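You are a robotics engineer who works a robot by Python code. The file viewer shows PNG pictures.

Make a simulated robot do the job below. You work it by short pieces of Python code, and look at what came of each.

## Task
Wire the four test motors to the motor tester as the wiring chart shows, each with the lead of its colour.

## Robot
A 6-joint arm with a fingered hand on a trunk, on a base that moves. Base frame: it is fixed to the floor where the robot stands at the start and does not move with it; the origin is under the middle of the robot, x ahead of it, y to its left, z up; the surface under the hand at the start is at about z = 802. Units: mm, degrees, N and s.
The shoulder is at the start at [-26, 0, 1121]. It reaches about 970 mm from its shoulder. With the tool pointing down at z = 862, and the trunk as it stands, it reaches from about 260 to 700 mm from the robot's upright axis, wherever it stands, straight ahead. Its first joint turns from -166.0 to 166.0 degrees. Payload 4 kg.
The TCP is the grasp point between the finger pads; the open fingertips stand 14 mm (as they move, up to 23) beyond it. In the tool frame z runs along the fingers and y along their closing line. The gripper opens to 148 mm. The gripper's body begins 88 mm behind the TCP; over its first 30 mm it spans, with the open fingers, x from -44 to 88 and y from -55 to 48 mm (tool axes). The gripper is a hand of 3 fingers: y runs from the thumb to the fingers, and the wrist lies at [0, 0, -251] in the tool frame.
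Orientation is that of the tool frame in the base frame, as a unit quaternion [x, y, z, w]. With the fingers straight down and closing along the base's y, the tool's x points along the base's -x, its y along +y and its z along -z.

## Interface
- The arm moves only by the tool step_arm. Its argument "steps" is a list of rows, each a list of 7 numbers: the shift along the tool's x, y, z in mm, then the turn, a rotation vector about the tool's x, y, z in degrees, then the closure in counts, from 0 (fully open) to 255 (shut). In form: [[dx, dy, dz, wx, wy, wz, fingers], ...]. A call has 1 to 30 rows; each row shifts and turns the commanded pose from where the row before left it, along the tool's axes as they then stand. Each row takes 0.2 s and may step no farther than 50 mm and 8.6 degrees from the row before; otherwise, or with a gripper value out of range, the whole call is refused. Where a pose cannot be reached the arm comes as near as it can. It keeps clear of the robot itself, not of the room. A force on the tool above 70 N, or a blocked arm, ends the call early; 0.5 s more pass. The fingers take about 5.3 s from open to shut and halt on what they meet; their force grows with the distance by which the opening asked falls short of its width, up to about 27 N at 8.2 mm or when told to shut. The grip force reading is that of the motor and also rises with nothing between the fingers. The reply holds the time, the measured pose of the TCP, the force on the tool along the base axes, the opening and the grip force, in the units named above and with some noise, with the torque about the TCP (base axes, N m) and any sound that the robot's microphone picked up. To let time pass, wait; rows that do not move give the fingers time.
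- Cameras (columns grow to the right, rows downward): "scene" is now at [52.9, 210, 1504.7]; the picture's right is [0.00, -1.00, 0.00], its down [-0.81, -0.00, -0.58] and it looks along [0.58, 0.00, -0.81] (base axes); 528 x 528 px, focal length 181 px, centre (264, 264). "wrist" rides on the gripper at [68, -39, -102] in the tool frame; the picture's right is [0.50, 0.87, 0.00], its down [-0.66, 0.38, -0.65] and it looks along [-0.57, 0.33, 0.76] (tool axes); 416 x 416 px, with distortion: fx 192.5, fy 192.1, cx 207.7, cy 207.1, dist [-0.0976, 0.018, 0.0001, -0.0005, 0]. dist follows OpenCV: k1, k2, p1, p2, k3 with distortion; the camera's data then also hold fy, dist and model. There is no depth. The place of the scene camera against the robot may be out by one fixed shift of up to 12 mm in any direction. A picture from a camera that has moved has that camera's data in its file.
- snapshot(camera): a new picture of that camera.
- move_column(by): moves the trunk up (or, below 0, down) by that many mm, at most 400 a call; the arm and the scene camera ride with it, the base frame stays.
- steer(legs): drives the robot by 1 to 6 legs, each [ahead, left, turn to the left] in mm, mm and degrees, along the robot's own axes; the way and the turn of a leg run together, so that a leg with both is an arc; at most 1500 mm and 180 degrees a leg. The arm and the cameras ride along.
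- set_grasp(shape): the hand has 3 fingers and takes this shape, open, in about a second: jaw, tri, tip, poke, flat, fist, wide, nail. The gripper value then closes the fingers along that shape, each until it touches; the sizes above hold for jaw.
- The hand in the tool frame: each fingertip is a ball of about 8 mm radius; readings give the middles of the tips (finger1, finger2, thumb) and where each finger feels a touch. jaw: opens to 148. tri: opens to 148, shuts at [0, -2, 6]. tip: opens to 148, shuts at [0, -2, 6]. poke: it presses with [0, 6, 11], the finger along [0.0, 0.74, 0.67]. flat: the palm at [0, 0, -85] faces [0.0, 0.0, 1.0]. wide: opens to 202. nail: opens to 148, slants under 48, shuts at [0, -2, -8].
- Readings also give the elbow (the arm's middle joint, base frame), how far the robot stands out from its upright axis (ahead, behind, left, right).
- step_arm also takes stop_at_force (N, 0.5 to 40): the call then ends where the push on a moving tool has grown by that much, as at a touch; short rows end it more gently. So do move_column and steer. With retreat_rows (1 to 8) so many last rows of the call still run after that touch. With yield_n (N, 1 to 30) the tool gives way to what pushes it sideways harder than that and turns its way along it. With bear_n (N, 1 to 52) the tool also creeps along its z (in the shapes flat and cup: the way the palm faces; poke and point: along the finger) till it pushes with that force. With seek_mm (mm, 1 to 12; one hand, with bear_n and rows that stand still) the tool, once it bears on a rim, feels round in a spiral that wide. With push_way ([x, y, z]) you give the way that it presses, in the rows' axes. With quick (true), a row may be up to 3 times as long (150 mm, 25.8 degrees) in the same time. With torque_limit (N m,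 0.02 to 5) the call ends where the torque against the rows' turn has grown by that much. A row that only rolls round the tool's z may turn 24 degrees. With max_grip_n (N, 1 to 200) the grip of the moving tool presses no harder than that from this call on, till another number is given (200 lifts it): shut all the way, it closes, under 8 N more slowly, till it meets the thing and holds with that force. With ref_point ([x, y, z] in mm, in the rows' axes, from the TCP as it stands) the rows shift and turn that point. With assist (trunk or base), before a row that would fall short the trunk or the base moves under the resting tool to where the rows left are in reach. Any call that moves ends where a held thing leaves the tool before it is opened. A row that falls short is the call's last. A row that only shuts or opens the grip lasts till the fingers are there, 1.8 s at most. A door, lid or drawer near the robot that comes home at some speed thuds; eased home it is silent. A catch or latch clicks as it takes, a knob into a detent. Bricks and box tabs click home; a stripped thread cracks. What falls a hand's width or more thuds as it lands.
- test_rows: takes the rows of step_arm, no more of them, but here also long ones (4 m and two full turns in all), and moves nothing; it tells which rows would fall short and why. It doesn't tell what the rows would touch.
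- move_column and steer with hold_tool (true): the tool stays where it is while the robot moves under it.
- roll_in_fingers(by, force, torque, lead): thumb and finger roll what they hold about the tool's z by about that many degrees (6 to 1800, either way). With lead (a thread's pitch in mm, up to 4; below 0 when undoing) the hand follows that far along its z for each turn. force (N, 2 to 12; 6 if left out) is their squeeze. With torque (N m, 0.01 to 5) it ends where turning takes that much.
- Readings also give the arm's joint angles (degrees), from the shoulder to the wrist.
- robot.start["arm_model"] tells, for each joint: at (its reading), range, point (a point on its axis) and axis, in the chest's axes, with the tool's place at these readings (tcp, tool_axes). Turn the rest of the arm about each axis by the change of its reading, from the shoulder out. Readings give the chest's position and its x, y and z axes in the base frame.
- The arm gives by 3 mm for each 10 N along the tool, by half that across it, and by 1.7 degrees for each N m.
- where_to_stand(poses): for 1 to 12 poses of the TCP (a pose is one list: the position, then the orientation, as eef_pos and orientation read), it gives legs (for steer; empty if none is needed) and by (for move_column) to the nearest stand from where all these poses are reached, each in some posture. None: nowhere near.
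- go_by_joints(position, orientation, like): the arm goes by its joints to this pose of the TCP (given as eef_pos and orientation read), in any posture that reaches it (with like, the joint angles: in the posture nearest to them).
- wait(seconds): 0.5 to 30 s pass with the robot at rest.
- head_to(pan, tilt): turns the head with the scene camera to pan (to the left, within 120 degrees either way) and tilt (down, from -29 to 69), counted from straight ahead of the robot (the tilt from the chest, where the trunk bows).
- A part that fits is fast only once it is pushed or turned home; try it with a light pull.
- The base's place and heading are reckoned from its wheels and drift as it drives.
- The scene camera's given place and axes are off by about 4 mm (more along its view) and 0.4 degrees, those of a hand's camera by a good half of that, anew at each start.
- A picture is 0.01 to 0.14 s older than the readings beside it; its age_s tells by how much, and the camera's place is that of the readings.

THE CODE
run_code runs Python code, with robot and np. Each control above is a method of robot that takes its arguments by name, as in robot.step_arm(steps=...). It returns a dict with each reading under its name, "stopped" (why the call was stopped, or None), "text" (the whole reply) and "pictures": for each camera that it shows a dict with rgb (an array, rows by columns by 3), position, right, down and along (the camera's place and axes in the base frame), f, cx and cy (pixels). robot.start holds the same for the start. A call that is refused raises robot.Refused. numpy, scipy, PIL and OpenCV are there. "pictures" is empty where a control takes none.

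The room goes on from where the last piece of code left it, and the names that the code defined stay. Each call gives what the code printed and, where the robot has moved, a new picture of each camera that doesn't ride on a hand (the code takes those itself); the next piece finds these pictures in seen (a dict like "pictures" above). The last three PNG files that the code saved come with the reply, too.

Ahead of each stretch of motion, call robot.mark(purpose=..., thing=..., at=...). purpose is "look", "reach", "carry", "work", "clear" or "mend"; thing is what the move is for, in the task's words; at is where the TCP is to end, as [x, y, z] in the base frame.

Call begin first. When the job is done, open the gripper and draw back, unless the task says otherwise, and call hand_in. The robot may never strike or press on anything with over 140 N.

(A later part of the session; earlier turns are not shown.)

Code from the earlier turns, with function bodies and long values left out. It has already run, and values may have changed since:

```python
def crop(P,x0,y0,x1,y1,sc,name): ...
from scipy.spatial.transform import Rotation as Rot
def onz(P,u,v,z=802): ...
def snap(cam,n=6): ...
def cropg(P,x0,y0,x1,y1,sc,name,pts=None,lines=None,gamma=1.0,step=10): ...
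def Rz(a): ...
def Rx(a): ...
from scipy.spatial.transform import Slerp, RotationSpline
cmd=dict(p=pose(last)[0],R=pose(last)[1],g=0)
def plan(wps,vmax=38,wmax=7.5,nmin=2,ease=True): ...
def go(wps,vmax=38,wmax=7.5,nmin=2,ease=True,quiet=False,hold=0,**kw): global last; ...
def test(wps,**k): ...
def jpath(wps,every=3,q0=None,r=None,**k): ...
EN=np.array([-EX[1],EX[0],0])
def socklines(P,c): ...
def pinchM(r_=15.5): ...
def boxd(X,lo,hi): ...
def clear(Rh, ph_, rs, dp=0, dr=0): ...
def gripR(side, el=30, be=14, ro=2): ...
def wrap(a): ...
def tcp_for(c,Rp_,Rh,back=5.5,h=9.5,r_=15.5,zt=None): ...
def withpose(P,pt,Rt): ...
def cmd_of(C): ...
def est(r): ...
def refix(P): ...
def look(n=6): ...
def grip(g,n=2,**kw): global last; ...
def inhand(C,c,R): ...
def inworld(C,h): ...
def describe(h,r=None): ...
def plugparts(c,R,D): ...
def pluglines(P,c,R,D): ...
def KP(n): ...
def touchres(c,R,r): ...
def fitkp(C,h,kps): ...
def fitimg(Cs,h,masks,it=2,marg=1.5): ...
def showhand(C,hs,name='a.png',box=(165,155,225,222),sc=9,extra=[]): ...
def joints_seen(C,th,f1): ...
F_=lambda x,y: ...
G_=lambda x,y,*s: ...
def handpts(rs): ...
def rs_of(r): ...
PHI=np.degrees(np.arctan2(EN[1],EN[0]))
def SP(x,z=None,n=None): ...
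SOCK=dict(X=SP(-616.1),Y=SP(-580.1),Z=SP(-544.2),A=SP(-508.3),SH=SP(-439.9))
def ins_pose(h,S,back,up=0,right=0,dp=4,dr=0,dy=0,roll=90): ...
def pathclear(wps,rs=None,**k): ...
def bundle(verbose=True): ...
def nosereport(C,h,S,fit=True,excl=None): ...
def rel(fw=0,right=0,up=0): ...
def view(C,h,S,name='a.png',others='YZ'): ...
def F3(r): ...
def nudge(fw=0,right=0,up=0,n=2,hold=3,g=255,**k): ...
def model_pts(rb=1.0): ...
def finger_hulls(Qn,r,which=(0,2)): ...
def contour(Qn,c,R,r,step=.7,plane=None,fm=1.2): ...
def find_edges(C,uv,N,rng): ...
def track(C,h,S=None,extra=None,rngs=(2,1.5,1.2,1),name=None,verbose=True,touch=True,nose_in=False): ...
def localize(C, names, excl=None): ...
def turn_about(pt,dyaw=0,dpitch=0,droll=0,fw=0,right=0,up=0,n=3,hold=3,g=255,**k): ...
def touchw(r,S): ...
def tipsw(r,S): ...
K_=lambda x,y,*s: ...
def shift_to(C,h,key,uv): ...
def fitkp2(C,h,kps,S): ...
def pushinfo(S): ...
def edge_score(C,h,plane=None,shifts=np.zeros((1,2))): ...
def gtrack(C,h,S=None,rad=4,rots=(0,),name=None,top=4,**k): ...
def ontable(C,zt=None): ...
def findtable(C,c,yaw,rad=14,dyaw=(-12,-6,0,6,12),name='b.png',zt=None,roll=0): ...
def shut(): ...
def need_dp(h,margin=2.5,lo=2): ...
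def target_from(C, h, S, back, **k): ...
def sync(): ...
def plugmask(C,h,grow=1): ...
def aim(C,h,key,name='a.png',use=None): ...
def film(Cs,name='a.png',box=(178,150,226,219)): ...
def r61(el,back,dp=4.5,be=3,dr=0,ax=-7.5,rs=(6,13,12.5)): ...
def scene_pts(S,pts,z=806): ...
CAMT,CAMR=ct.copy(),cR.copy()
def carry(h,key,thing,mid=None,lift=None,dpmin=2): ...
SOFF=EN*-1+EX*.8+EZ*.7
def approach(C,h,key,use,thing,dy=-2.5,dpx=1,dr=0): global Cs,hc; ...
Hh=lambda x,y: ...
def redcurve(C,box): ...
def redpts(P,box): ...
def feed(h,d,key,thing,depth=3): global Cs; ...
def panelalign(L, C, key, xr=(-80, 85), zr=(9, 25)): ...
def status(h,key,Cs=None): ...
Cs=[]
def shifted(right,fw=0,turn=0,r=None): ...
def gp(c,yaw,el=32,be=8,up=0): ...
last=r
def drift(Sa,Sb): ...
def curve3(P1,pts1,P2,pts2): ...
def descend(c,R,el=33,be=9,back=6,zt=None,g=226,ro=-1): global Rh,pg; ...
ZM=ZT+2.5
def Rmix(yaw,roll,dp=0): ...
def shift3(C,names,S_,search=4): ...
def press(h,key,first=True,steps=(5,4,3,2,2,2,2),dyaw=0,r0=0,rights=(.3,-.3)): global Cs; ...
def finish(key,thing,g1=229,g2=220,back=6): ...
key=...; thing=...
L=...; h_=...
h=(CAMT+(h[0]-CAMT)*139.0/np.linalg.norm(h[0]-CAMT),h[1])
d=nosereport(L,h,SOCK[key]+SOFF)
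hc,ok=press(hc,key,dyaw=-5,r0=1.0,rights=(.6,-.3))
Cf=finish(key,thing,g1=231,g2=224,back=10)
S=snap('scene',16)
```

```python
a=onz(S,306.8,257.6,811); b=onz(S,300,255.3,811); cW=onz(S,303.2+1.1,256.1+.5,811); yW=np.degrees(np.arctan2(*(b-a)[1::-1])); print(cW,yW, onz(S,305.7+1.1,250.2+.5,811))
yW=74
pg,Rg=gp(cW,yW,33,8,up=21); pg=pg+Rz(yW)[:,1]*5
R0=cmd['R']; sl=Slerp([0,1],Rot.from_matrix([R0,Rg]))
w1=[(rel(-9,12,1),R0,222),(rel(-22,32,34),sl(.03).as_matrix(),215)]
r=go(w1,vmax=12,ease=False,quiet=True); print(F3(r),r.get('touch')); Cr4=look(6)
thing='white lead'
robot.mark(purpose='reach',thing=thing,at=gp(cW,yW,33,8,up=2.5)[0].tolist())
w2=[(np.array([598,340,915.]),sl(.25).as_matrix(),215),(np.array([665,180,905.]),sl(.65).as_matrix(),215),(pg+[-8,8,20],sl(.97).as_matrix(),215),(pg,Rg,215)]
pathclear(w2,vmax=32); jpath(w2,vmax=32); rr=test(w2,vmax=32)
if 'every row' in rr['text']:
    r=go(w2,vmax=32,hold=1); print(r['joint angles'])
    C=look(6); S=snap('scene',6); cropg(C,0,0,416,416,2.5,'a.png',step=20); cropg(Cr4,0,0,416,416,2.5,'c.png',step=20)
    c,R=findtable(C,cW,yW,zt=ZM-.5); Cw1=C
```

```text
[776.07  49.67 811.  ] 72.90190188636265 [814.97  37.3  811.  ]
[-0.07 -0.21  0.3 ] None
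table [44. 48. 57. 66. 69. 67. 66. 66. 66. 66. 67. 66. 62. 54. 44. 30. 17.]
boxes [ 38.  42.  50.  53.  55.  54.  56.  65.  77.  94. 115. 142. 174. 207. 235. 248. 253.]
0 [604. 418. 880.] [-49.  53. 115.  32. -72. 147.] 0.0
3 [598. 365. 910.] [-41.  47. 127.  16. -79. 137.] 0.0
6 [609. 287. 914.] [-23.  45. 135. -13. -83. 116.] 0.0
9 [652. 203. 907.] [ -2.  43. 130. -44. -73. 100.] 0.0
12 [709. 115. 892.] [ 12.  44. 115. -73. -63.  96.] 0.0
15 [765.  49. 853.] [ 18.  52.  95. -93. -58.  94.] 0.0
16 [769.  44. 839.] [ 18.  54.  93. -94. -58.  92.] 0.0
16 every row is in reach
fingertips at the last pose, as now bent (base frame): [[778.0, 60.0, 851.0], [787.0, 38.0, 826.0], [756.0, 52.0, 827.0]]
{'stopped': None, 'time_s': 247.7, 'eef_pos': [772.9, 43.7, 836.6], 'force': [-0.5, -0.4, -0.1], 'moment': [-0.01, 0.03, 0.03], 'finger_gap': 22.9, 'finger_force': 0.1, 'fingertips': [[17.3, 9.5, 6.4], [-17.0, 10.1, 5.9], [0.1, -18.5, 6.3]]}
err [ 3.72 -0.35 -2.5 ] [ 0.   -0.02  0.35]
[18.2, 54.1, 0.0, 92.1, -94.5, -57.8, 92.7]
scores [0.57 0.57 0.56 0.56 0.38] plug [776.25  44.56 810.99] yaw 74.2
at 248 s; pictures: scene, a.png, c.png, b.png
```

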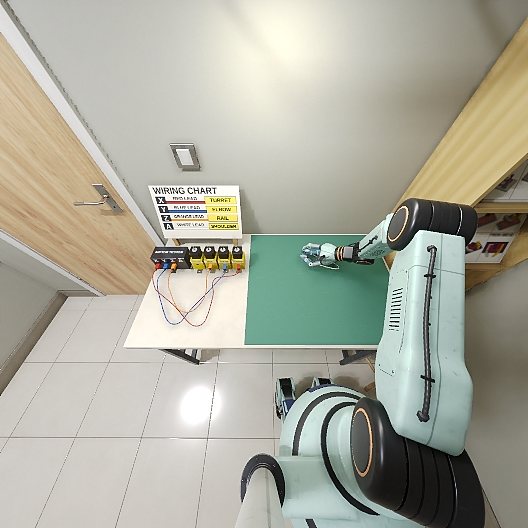

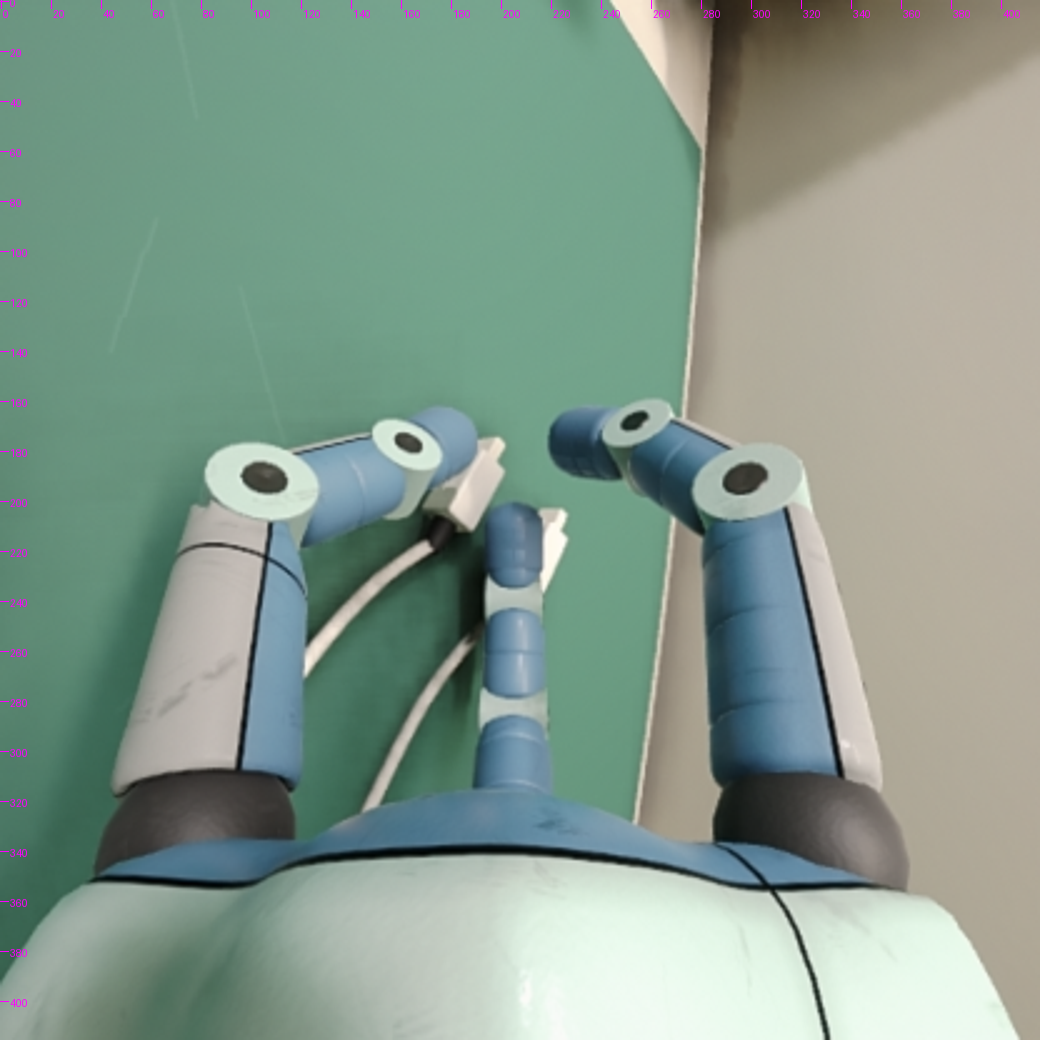

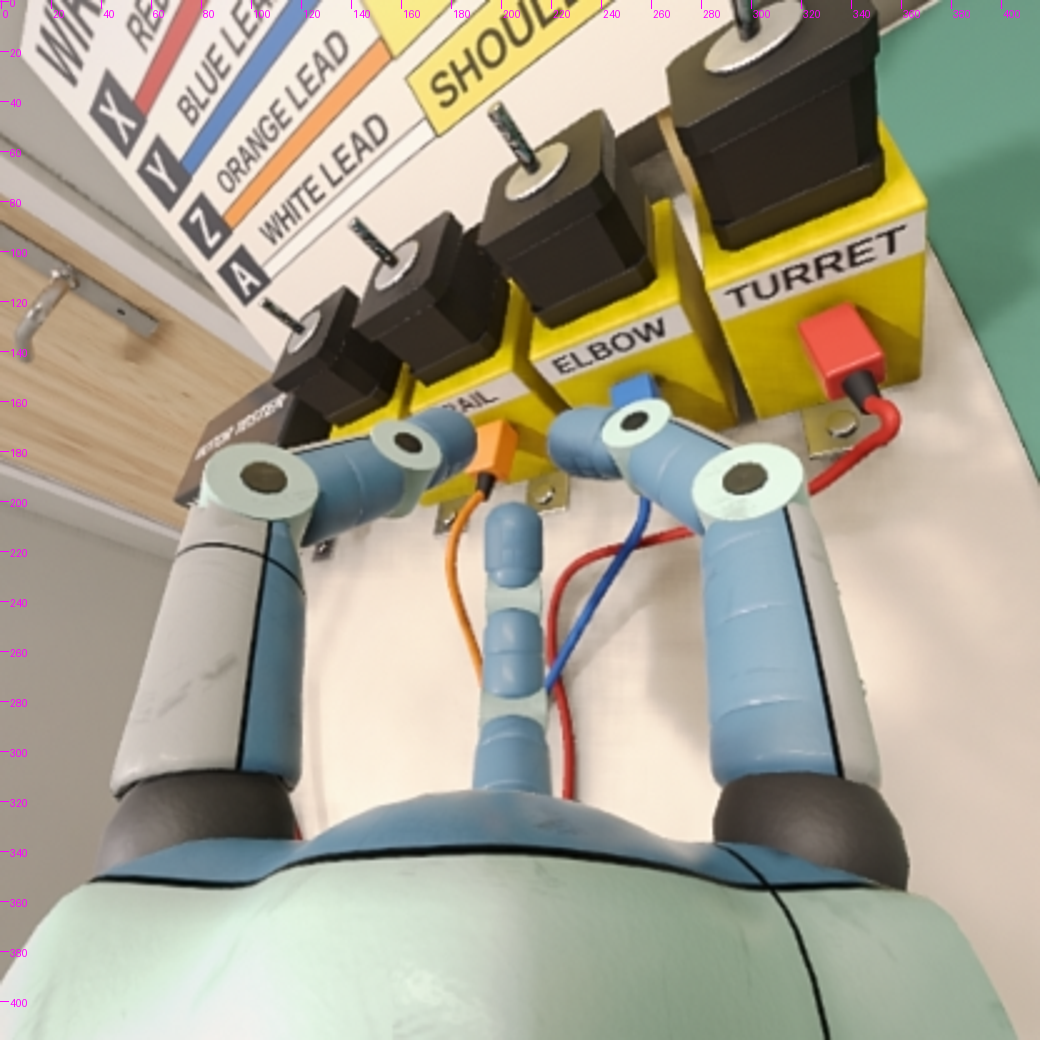

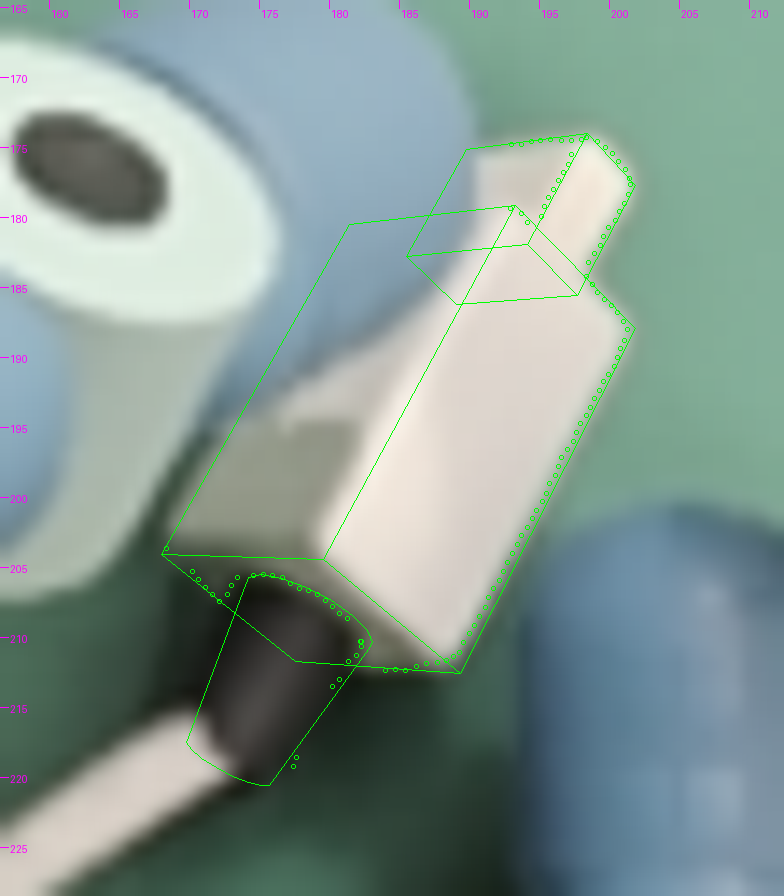

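```python
for k in ['RA','TU']:
    S_=SOCK[k]+SOFF; hx=gtrack(Cr4,inhand(Cr4,S_-EN*11.5,Rz(PHI+(6 if k=='TU' else -4))@Rx(90)),S_,rots=(-4,0,4),name='b.png',touch=False,nose_in=True); nosereport(Cr4,hx,S_)
cropg(Cf,370,55,416,125,14,'a.png',lines=socklines(Cf,SOCK['TU']))
c2,R2=findtable(C,[815,33,811],yW,rad=8,zt=ZM-.5,name='c.png'); print('far plug in frame',R.T@(c2-c))
print('far strand',[(R.T@(onz(C,u,v,808)-c)).round(0) for u,v in [(190,252),(175,272),(160,298),(148,322)]])
for be in (8,12):
    Rh_=R@gripR(1,33,be,-1); pg_=tcp_for(c,R,Rh_,back=6,h=7.5,r_=15,zt=ZM-.5); H,rad,nm=handpts([15.5]*3); X=(H@Rh_.T+pg_-c)@R
    print(be,X[nm=='f20'][[0,3,6]].round(1).tolist(),X[nm=='f21'][[3,6]].round(1).tolist(),X[nm=='th0'][[0,6]].round(1).tolist())
```

```text
scores [0.48 0.47 0.47 0.45] edges 88 med 0.21 sd [0.23 0.16 0.48 3.56 0.92 1.2 ]
nose: back -8.62 right 0.38 up -0.22 yaw,pitch,roll [-4.67  3.62 99.72]
scores [0.43 0.42 0.42 0.41] edges 151 med 0.31 sd [0.08 0.31 0.46 1.34 0.48 1.35]
nose: back -7.74 right -0.87 up 0.15 yaw,pitch,roll [ 8.95  0.44 91.  ]
scores [0.38 0.38 0.38 0.38 0.23] plug [814.41  33.07 810.88] yaw 74.1
far plug in frame [ -0.64 -39.84  -0.1 ]
far strand [array([-34., -32.,  -3.]), array([-53., -27.,  -3.]), array([-75., -24.,  -3.]), array([-93., -24.,  -3.])]
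8 [[-9.0, -14.4, -0.6], [-19.2, -19.4, 1.1], [-29.5, -24.4, 2.7]] [[-44.7, -28.3, 8.0], [-59.9, -32.1, 13.3]] [[-4.3, 14.9, -0.7], [-24.8, 26.0, 7.9]]
12 [[-10.0, -14.1, -0.6], [-20.6, -18.4, 1.1], [-31.1, -22.7, 2.7]] [[-46.6, -25.5, 8.0], [-62.0, -28.3, 13.3]] [[-3.2, 14.7, -0.7], [-22.9, 27.3, 7.9]]
at 248 s; pictures: b.png, a.png, c.png
```

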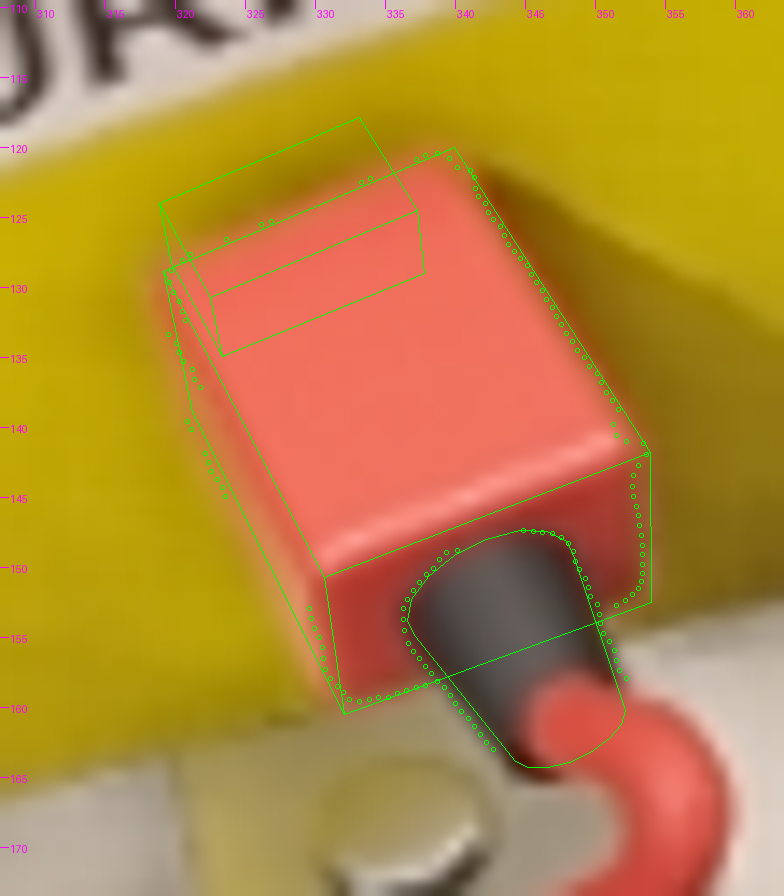

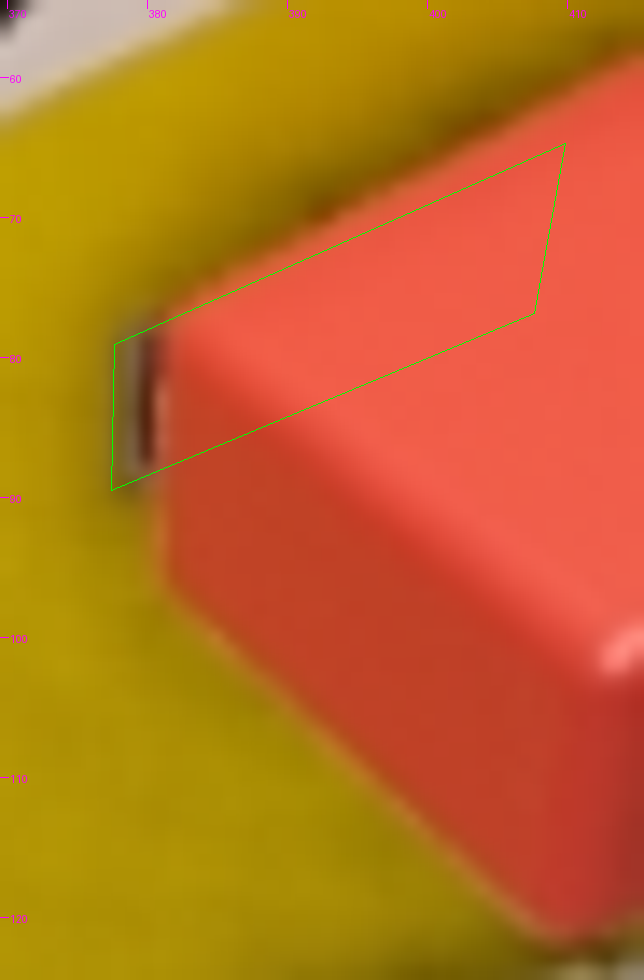

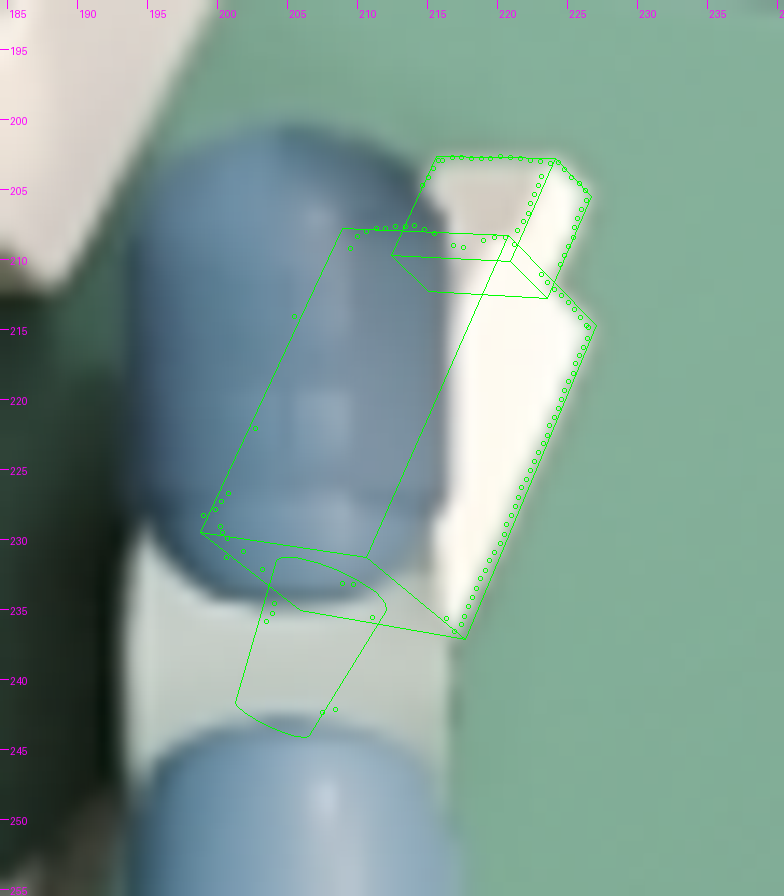

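```python
cmd['p']=C['pt'].copy(); cmd['R']=Rot.from_matrix([cmd['R'],C['Rt']]).mean().as_matrix()
C,h=descend(c,R,el=34,be=10,back=6,zt=ZM-.5,ro=.3); Cw2=C; cropg(C,0,0,416,416,2.5,'a.png',step=20)
```

```text
down True [-1.15  0.86  0.89] [None, [-9.1, 2.1, 4.6], [-4.3, -10.0, 8.1]] [1.5, -0.5, 1.8] [0.01, -0.02, 0.0]
scores [0.42 0.42 0.3  0.3  0.24] plug [775.33  45.09 811.02] yaw 70.7
tips in plug frame [array([ 7.17, -1.71, 19.33]), array([ -6.79, -13.75,   1.12]), array([-5.24, 12.16,  1.58])]
touch in plug frame [None, array([-8.02, -6.17,  1.79]), array([-4.75,  6.42, -1.76])]
el 33.7 beta 6.5 pinch line [ 0.11  0.99 -0.  ]
at 251 s; pictures: scene, b.png, a.png
```

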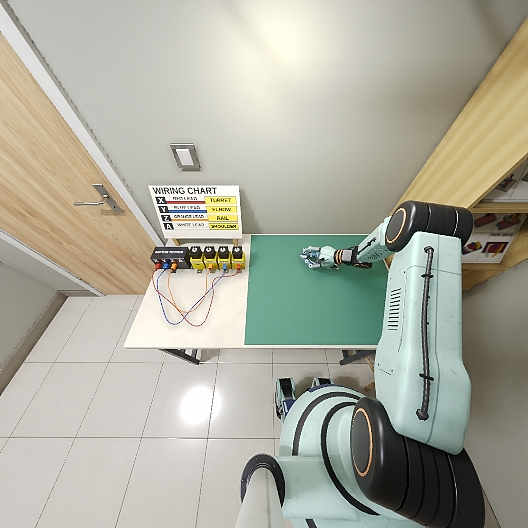

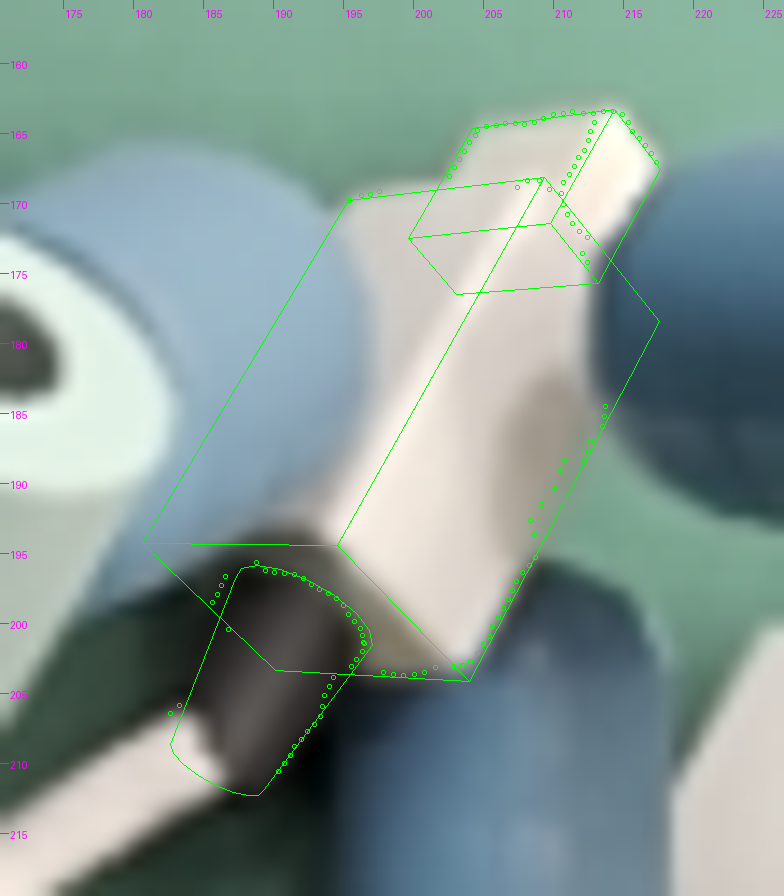

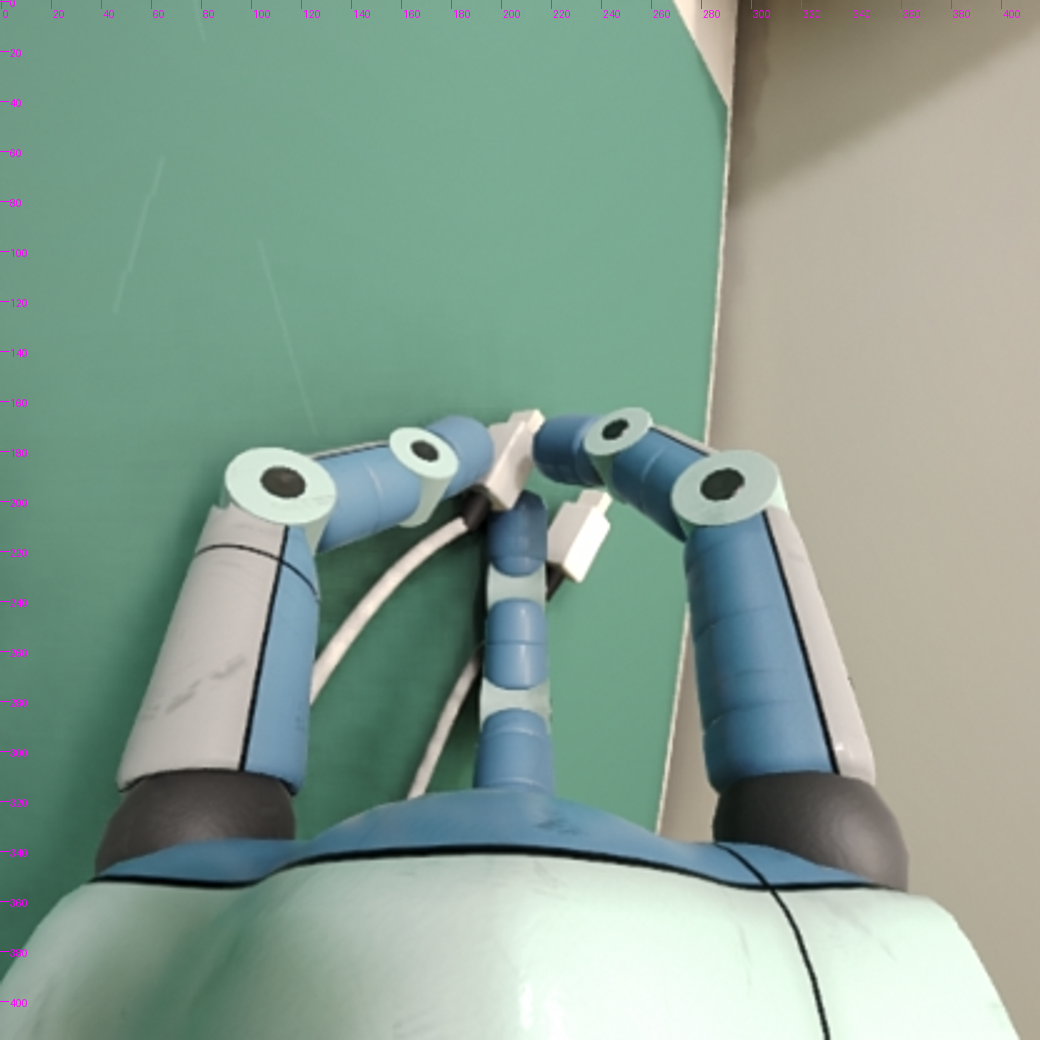

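```python
shut(); C=look(4); h=gtrack(C,h,rad=4,rots=(-4,0,4),name='b.png'); describe(h)
tt=[h[1].T@(np.array(t)-h[0]) for t in last['fingertips']]
if abs(tt[1][2]+tt[2][2])/2<4 and (tt[1][0]+tt[2][0])/2>-9.5:
    key='A'; thing='white lead to tester socket A'
    robot.mark(purpose='carry',thing=thing,at=ins_pose(h,SOCK[key],3,dp=5)[0].tolist())
    p0=cmd['p']; R0=cmd['R']
    r=go([(p0+[0,0,12],R0,255),(p0+[-10,8,28],R0,255)],vmax=8,ease=False,quiet=True)
    C=look(4); h=gtrack(C,h,rad=3,rots=(-4,0,4),name='b.png'); describe(h); print(need_dp(h),last['finger_force'])
    pa,Ra=ins_pose(h,SOCK[key],22,16,dp=5.5,dy=-4); print(pa,Rot.from_matrix(cmd['R']@h[1]).as_euler('ZYX',degrees=True))
    wps=[(np.array([660,115,862.]),Rmix(76,3),255),(np.array([530,205,866.]),Rmix(78,12),255),(np.array([468,335,874.]),Rmix(68,30),255),(np.array([470,470,884.]),Rmix(45,54,3),255),(np.array([524,556,886.]),Rmix(19,76,6),255),(pa-EN*12+[0,0,14],Ra,255),(pa,Ra,255)]
    pathclear(wps,vmax=28,wmax=6); jpath(wps,vmax=28,wmax=6); test(wps,vmax=28,wmax=6)
```

```text
{'stopped': None, 'time_s': 252.2, 'eef_pos': [773.2, 38.4, 818.9], 'force': [-1.1, 0.2, 0.7], 'moment': [0.01, 0.03, 0.0], 'finger_gap': 13.4, 'finger_force': 4.5, 'fingertips': [[6.6, 3.7, 3.0], [-9.6, 8.1, 5.3], [-0.6, -13.1, 4.8]]}
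{'mean force': [-0.33, -0.19, 1.2], 'touch': [None, [-8.4, 3.6, 4.5], [-2.3, -9.4, 6.9]]}
scores [0.5  0.5  0.46 0.44] edges 108 med 0.18 sd [0.36 0.21 0.59 1.18 0.66 0.41]
tips in plug frame [array([-0.51, -1.63, 13.39]), array([ -6.52, -11.86,   1.3 ]), array([-6.18, 11.17,  1.51])]
touch in plug frame [None, array([-7.4 , -7.22,  1.21]), array([-4.66,  7.05,  0.22])]
el 35.0 beta 2.0 pinch line [0.1  0.99 0.1 ]
scores [0.57 0.57 0.57 0.56] edges 112 med 0.19 sd [0.35 0.19 0.58 1.27 0.59 0.36]
tips in plug frame [array([-0.91, -2.11, 13.58]), array([ -6.2 , -12.05,   1.53]), array([-6.43, 10.99,  1.62])]
touch in plug frame [array([ 1.47, -4.29,  6.35]), array([-6.24, -6.9 ,  0.77]), array([-4.86,  6.14,  1.43])]
el 31.1 beta 0.8 pinch line [0.07 0.99 0.1 ]
5.0 7.2
[591.88 582.85 860.27] [68.48  2.85 -5.43]
table [28. 30. 33. 37. 39. 41. 42. 42. 42. 42. 42. 42. 42. 43. 43. 44. 45. 46. 46. 47. 48. 49. 48. 47. 47. 47. 47. 48. 46. 43. 38. 30. 20.]
boxes [255. 248. 233. 214. 196. 180. 167. 159. 157. 158. 161. 163. 167. 172. 179. 182. 179. 176. 172. 169. 165. 162. 158. 151. 141. 129. 115. 101.  87.
  71.  54.  40.  32.]
0 [763.  47. 848.] [ 18.  51.  97. -91. -56.  90.] 0.0
3 [711.  81. 857.] [ 16.  48. 105. -92. -58.  89.] 0.0
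6 [639. 128. 863.] [ 12.  44. 115. -90. -60.  86.] 0.0
9 [563. 175. 865.] [  6.  42. 127. -83. -60.  82.] 0.0
12 [508. 236. 868.] [ -3.  41. 134. -72. -61.  83.] 0.0
15 [470. 317. 873.] [-18.  42. 136. -56. -63.  91.] 0.0
18 [468. 396. 879.] [-31.  44. 132. -39. -66. 106.] 0.0
21 [470. 467. 884.] [-42.  47. 126. -21. -66. 121.] 0.0
24 [488. 519. 885.] [-50.  52. 117.  -2. -68. 131.] 0.0
27 [525. 557. 886.] [-55.  56. 106.  14. -66. 138.] 0.0
30 [570. 579. 878.] [-57.  65.  91.  30. -69. 142.] 0.0
32 [592. 583. 860.] [-56.  69.  85.  31. -69. 143.] 0.0
7 every row is in reach
fingertips at the last pose, as now bent (base frame): [[601.0, 580.0, 855.0], [594.0, 592.0, 845.0], [598.0, 592.0, 868.0]]
at 254 s; pictures: scene, b.png
```

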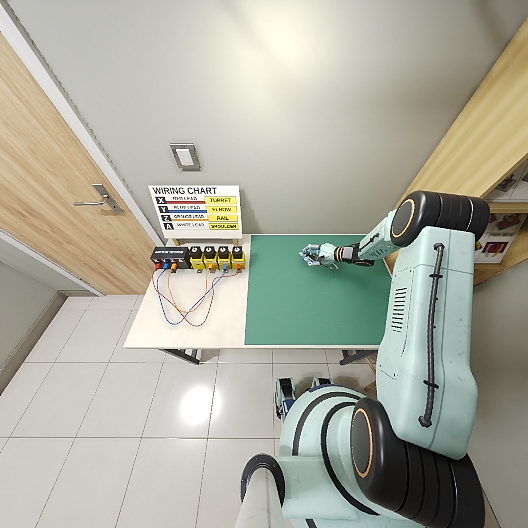

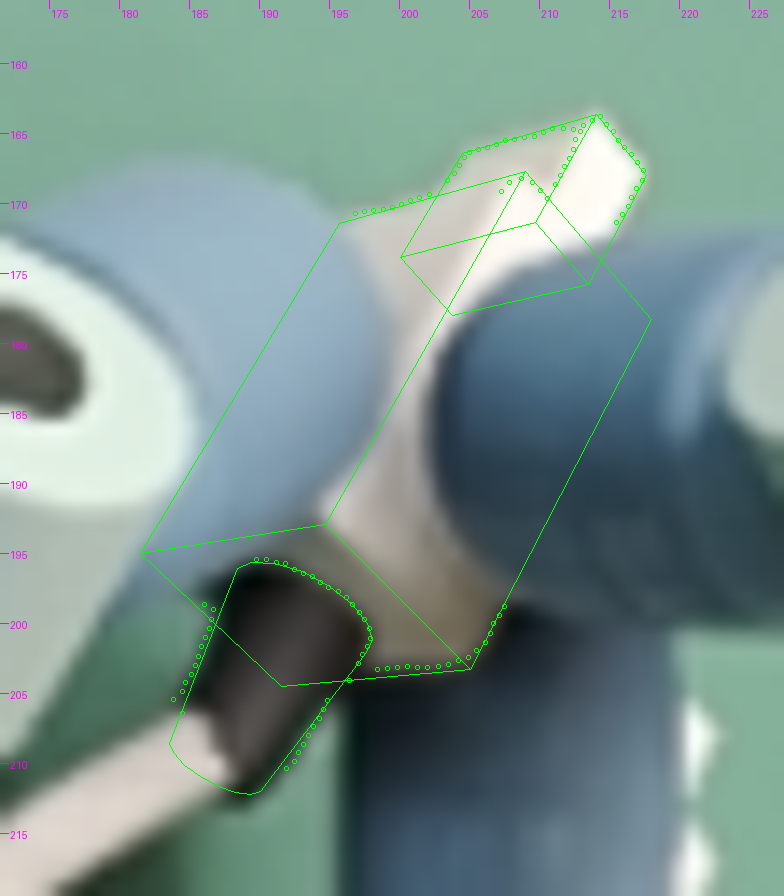

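```python
print(len(plan(wps,vmax=31.5,wmax=6.6)[0]))
r=go(wps,vmax=31.5,wmax=6.6,hold=0); sync()
C=look(6); h=gtrack(C,h,rad=3,rots=(-4,0,4),name='b.png'); describe(h); print(need_dp(h)); Ca1=C
S=snap('scene',8); crop(S,125,228,365,352,5,'c.png'); cropg(C,0,0,416,416,2.5,'a.png',step=20,lines=sum([socklines(C,SOCK[k]) for k in ['A','SH']],[]))
```

```text
28
{'stopped': None, 'time_s': 259.7, 'eef_pos': [595.0, 582.6, 856.6], 'force': [0.0, 0.1, -0.3], 'moment': [-0.02, 0.03, -0.02], 'finger_gap': 11.6, 'finger_force': 6.8, 'fingertips': [[6.2, 2.8, 1.5], [-9.4, 8.2, 5.3], [-0.4, -13.2, 6.5]]}
{'touch': [[-0.2, 2.7, 8.9], [-6.9, 3.0, 5.0], [-2.6, -7.7, 5.8]]}
err [ 3.12 -0.25 -3.67] [-0.48  0.17 -0.08]
scores [0.64 0.64 0.64 0.64] edges 114 med 0.19 sd [0.35 0.19 0.59 1.38 0.56 0.35]
tips in plug frame [array([-3.96, -0.35, 14.96]), array([ -6.86, -11.58,   2.61]), array([-5.18, 11.58,  1.52])]
touch in plug frame [array([-0.41, -3.03,  6.25]), array([-6.83, -5.81,  2.88]), array([-5.9 ,  5.69,  2.08])]
el 28.8 beta 2.3 pinch line [0.09 0.99 0.09]
3.5
at 260 s; pictures: scene, b.png, c.png, a.png
```

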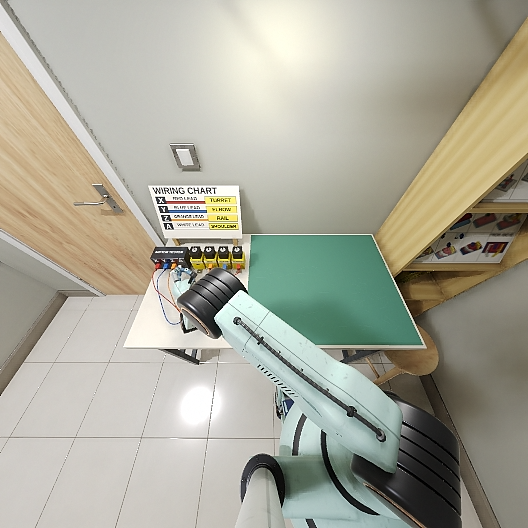

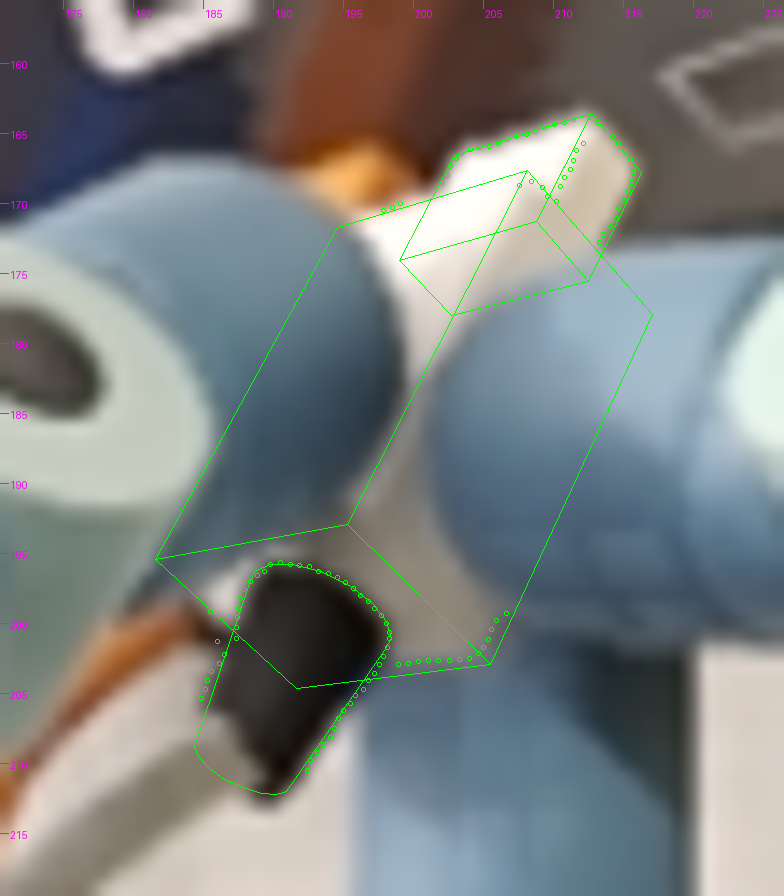

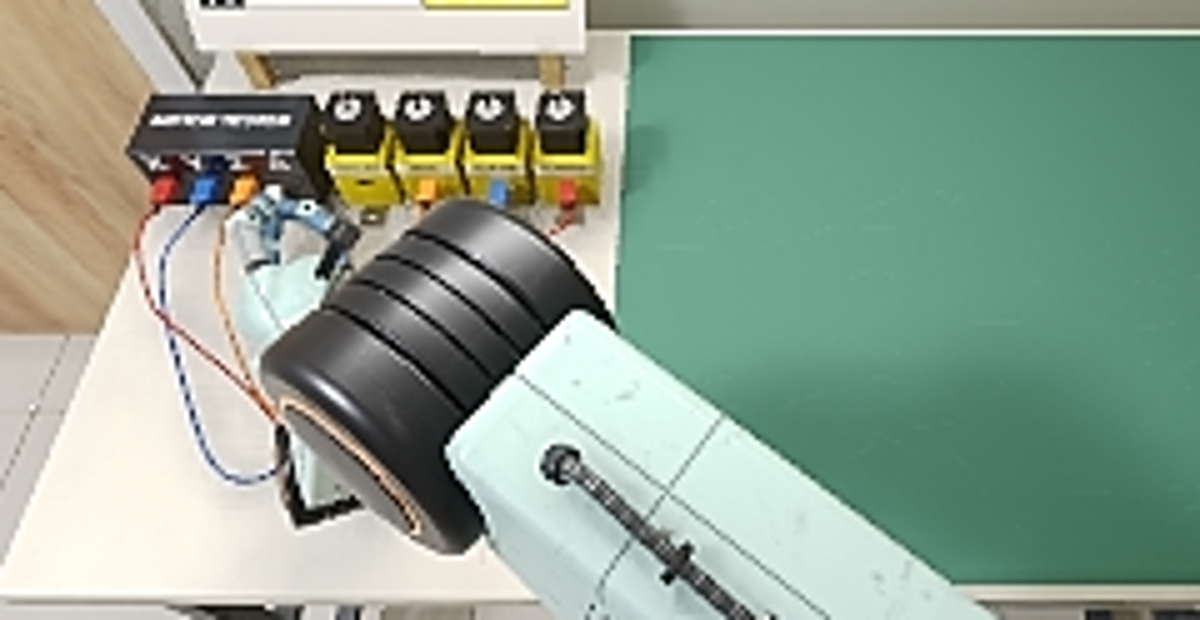

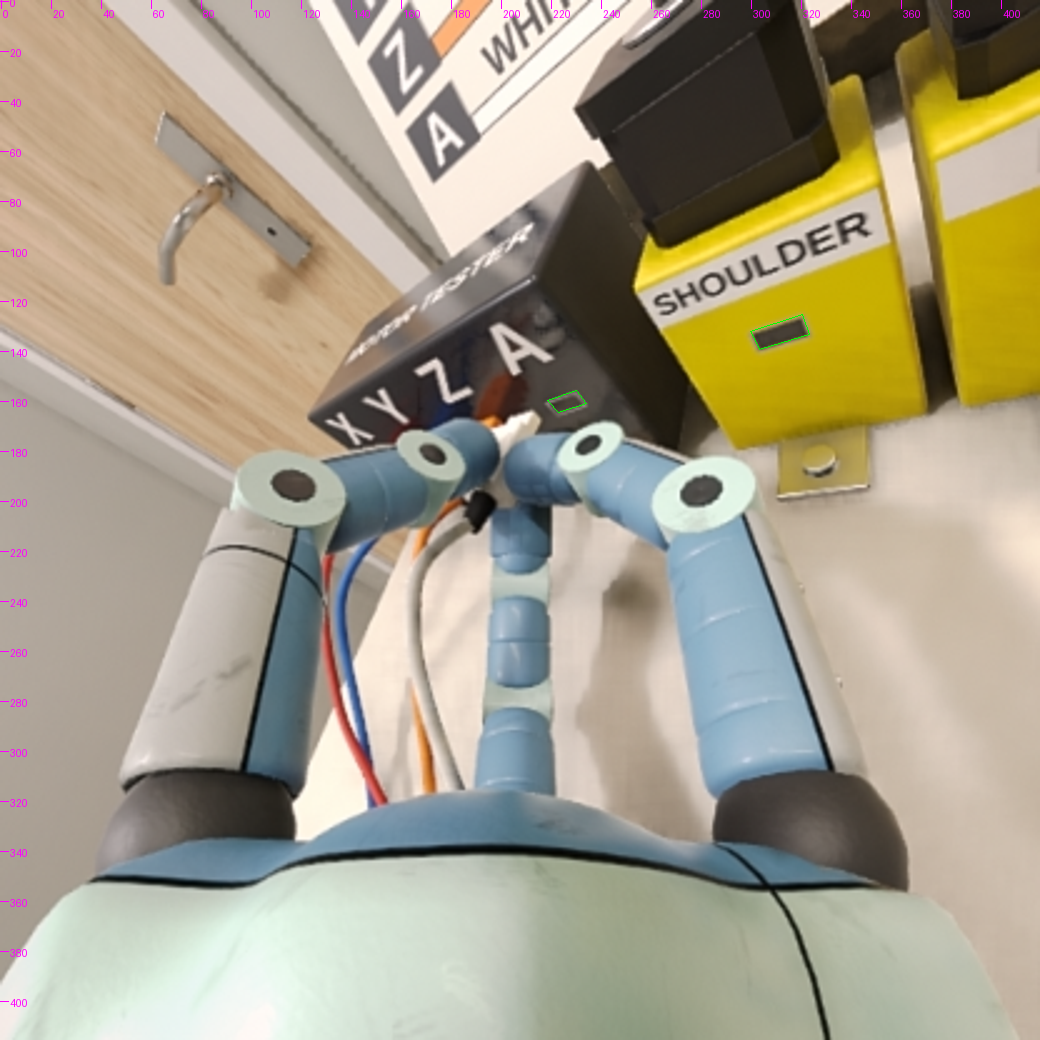

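```python
dist0=np.linalg.norm(h[0]-CAMT)
L,h,d=approach(C,h,key,['A','SH'],thing,dy=-3.5,dpx=2,dr=0); describe(h); cropg(L,0,0,416,416,2.5,'b.png',step=20); print(last['moment'],dist0,np.linalg.norm(h[0]-CAMT))
```

```text
nose: back 16.76 right -1.61 up 12.65 yaw,pitch,roll [-1.86  4.61 90.45]
None [ 0.51 -0.04  1.1 ] [[-0.1, 3.2, 7.9], [-7.4, 3.2, 5.4], [-2.7, -7.4, 6.7]]
scores [0.64] edges 109 med 0.17 sd [0.36 0.19 0.6  1.32 0.57 0.35]
raw nose: back 4.98 right -0.46 up -1.50 yaw,pitch,roll [-3.73  5.69 90.38]
nose: back 5.04 right -0.78 up -1.32 yaw,pitch,roll [-3.73  5.69 90.38]
tips in plug frame [array([-4.02, -0.31, 15.03]), array([ -6.9 , -11.57,   2.71]), array([-6.81, 11.76,  2.96])]
touch in plug frame [array([-1.22, -3.38,  7.05]), array([-6.73, -6.2 ,  2.44]), array([-5.22,  5.35,  1.73])]
el 28.9 beta 2.1 pinch line [0.08 0.99 0.09]
[-0.01, 0.01, 0.01] 139.06667898492415 139.16278204340574
at 262 s; pictures: scene, a.png, b.png
```

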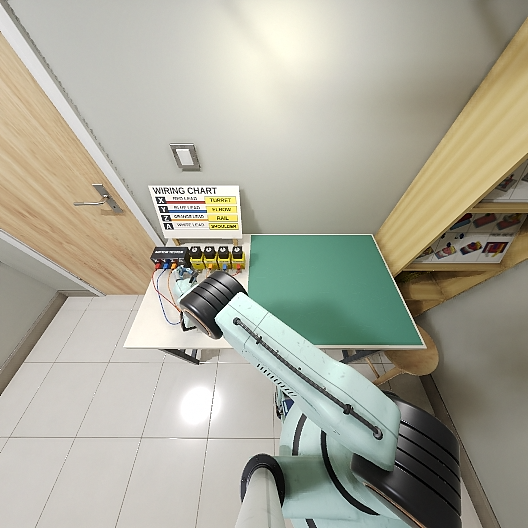

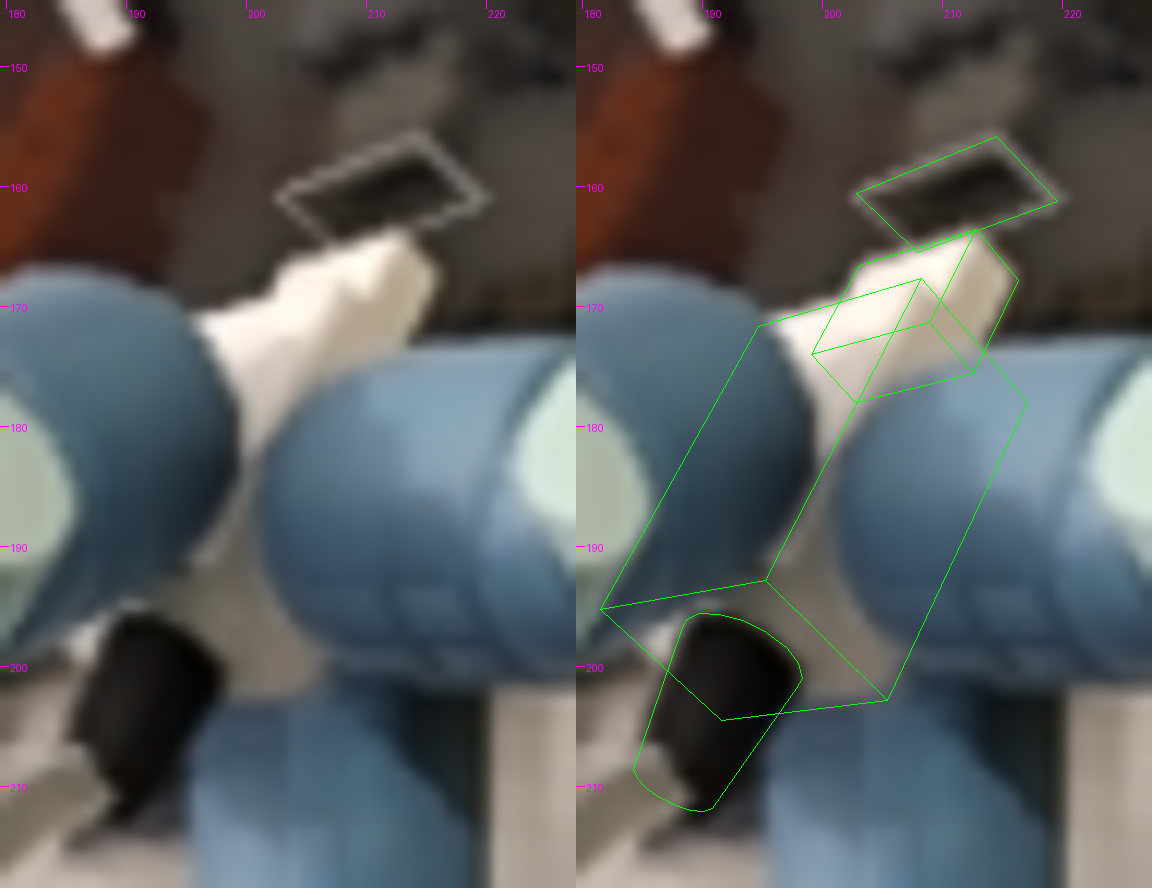

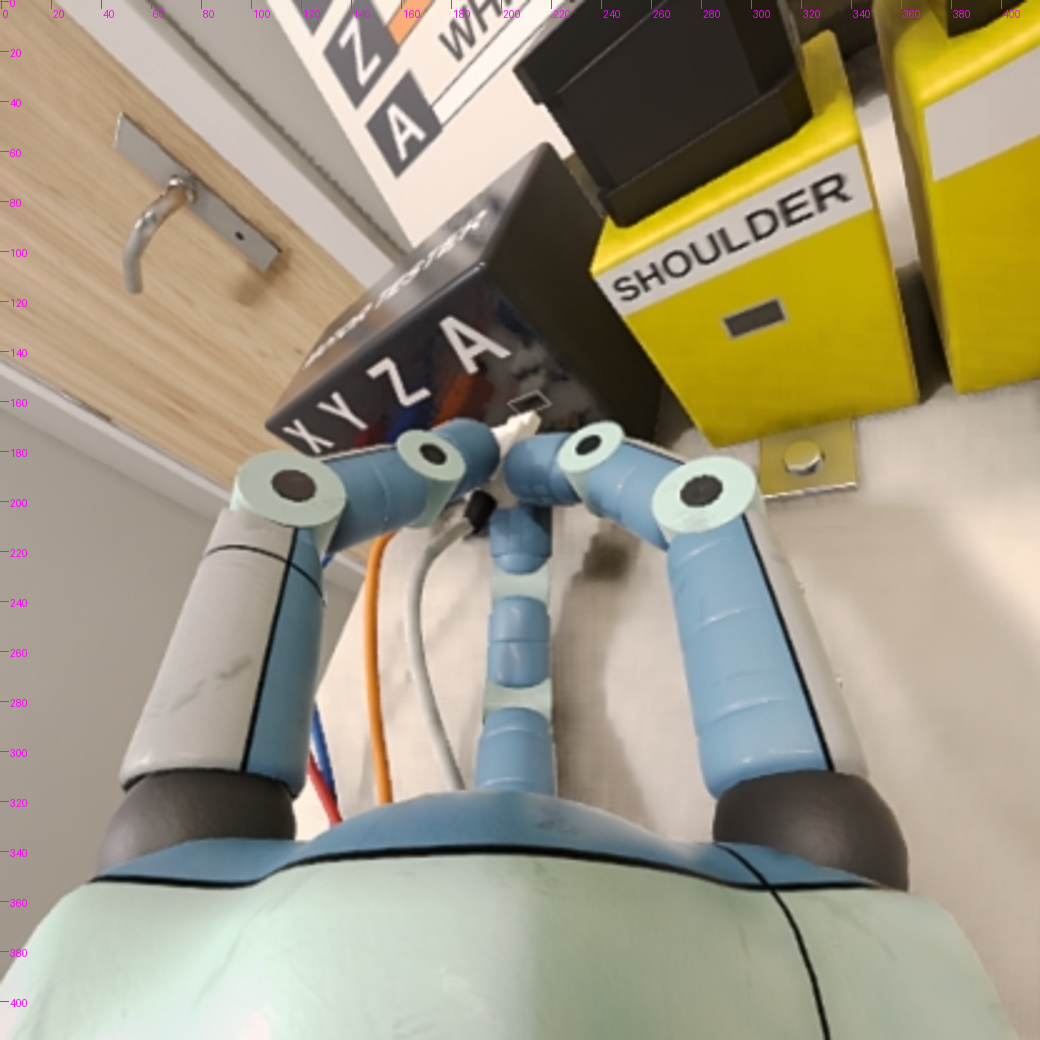

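```python
h=(CAMT+(h[0]-CAMT)*138.6/np.linalg.norm(h[0]-CAMT),h[1]); L=localize(L,['A'],excl=plugmask(L,h)); d=nosereport(L,h,SOCK[key]+SOFF)
hc=feed(h,d,key,thing); pushinfo(SOCK[key]); film(Cs)
```

```text
nose: back 5.27 right -0.36 up -0.97 yaw,pitch,roll [-3.73  5.69 90.38]
F(fw,right,up) [-4.06  0.97  0.23] M [-0.01, 0.01, 0.01] grip 10.3 None None
nose: back -0.61 right -0.11 up 0.53 yaw,pitch,roll [-6.81  2.97 92.33]
   touch [array([-0.5, -3.8,  7.2]), array([-7.3, -6.1,  4.1]), array([-4.8,  5.6,  3.5])]
   tcp [-29.3   8.3   3.3] [array([-21.2,   5.3,  -1.8]), array([-27.8,   1.2,  -3.6]), array([-24.6,   1.5,   7.9])]
at 264 s; pictures: scene, a.png
```

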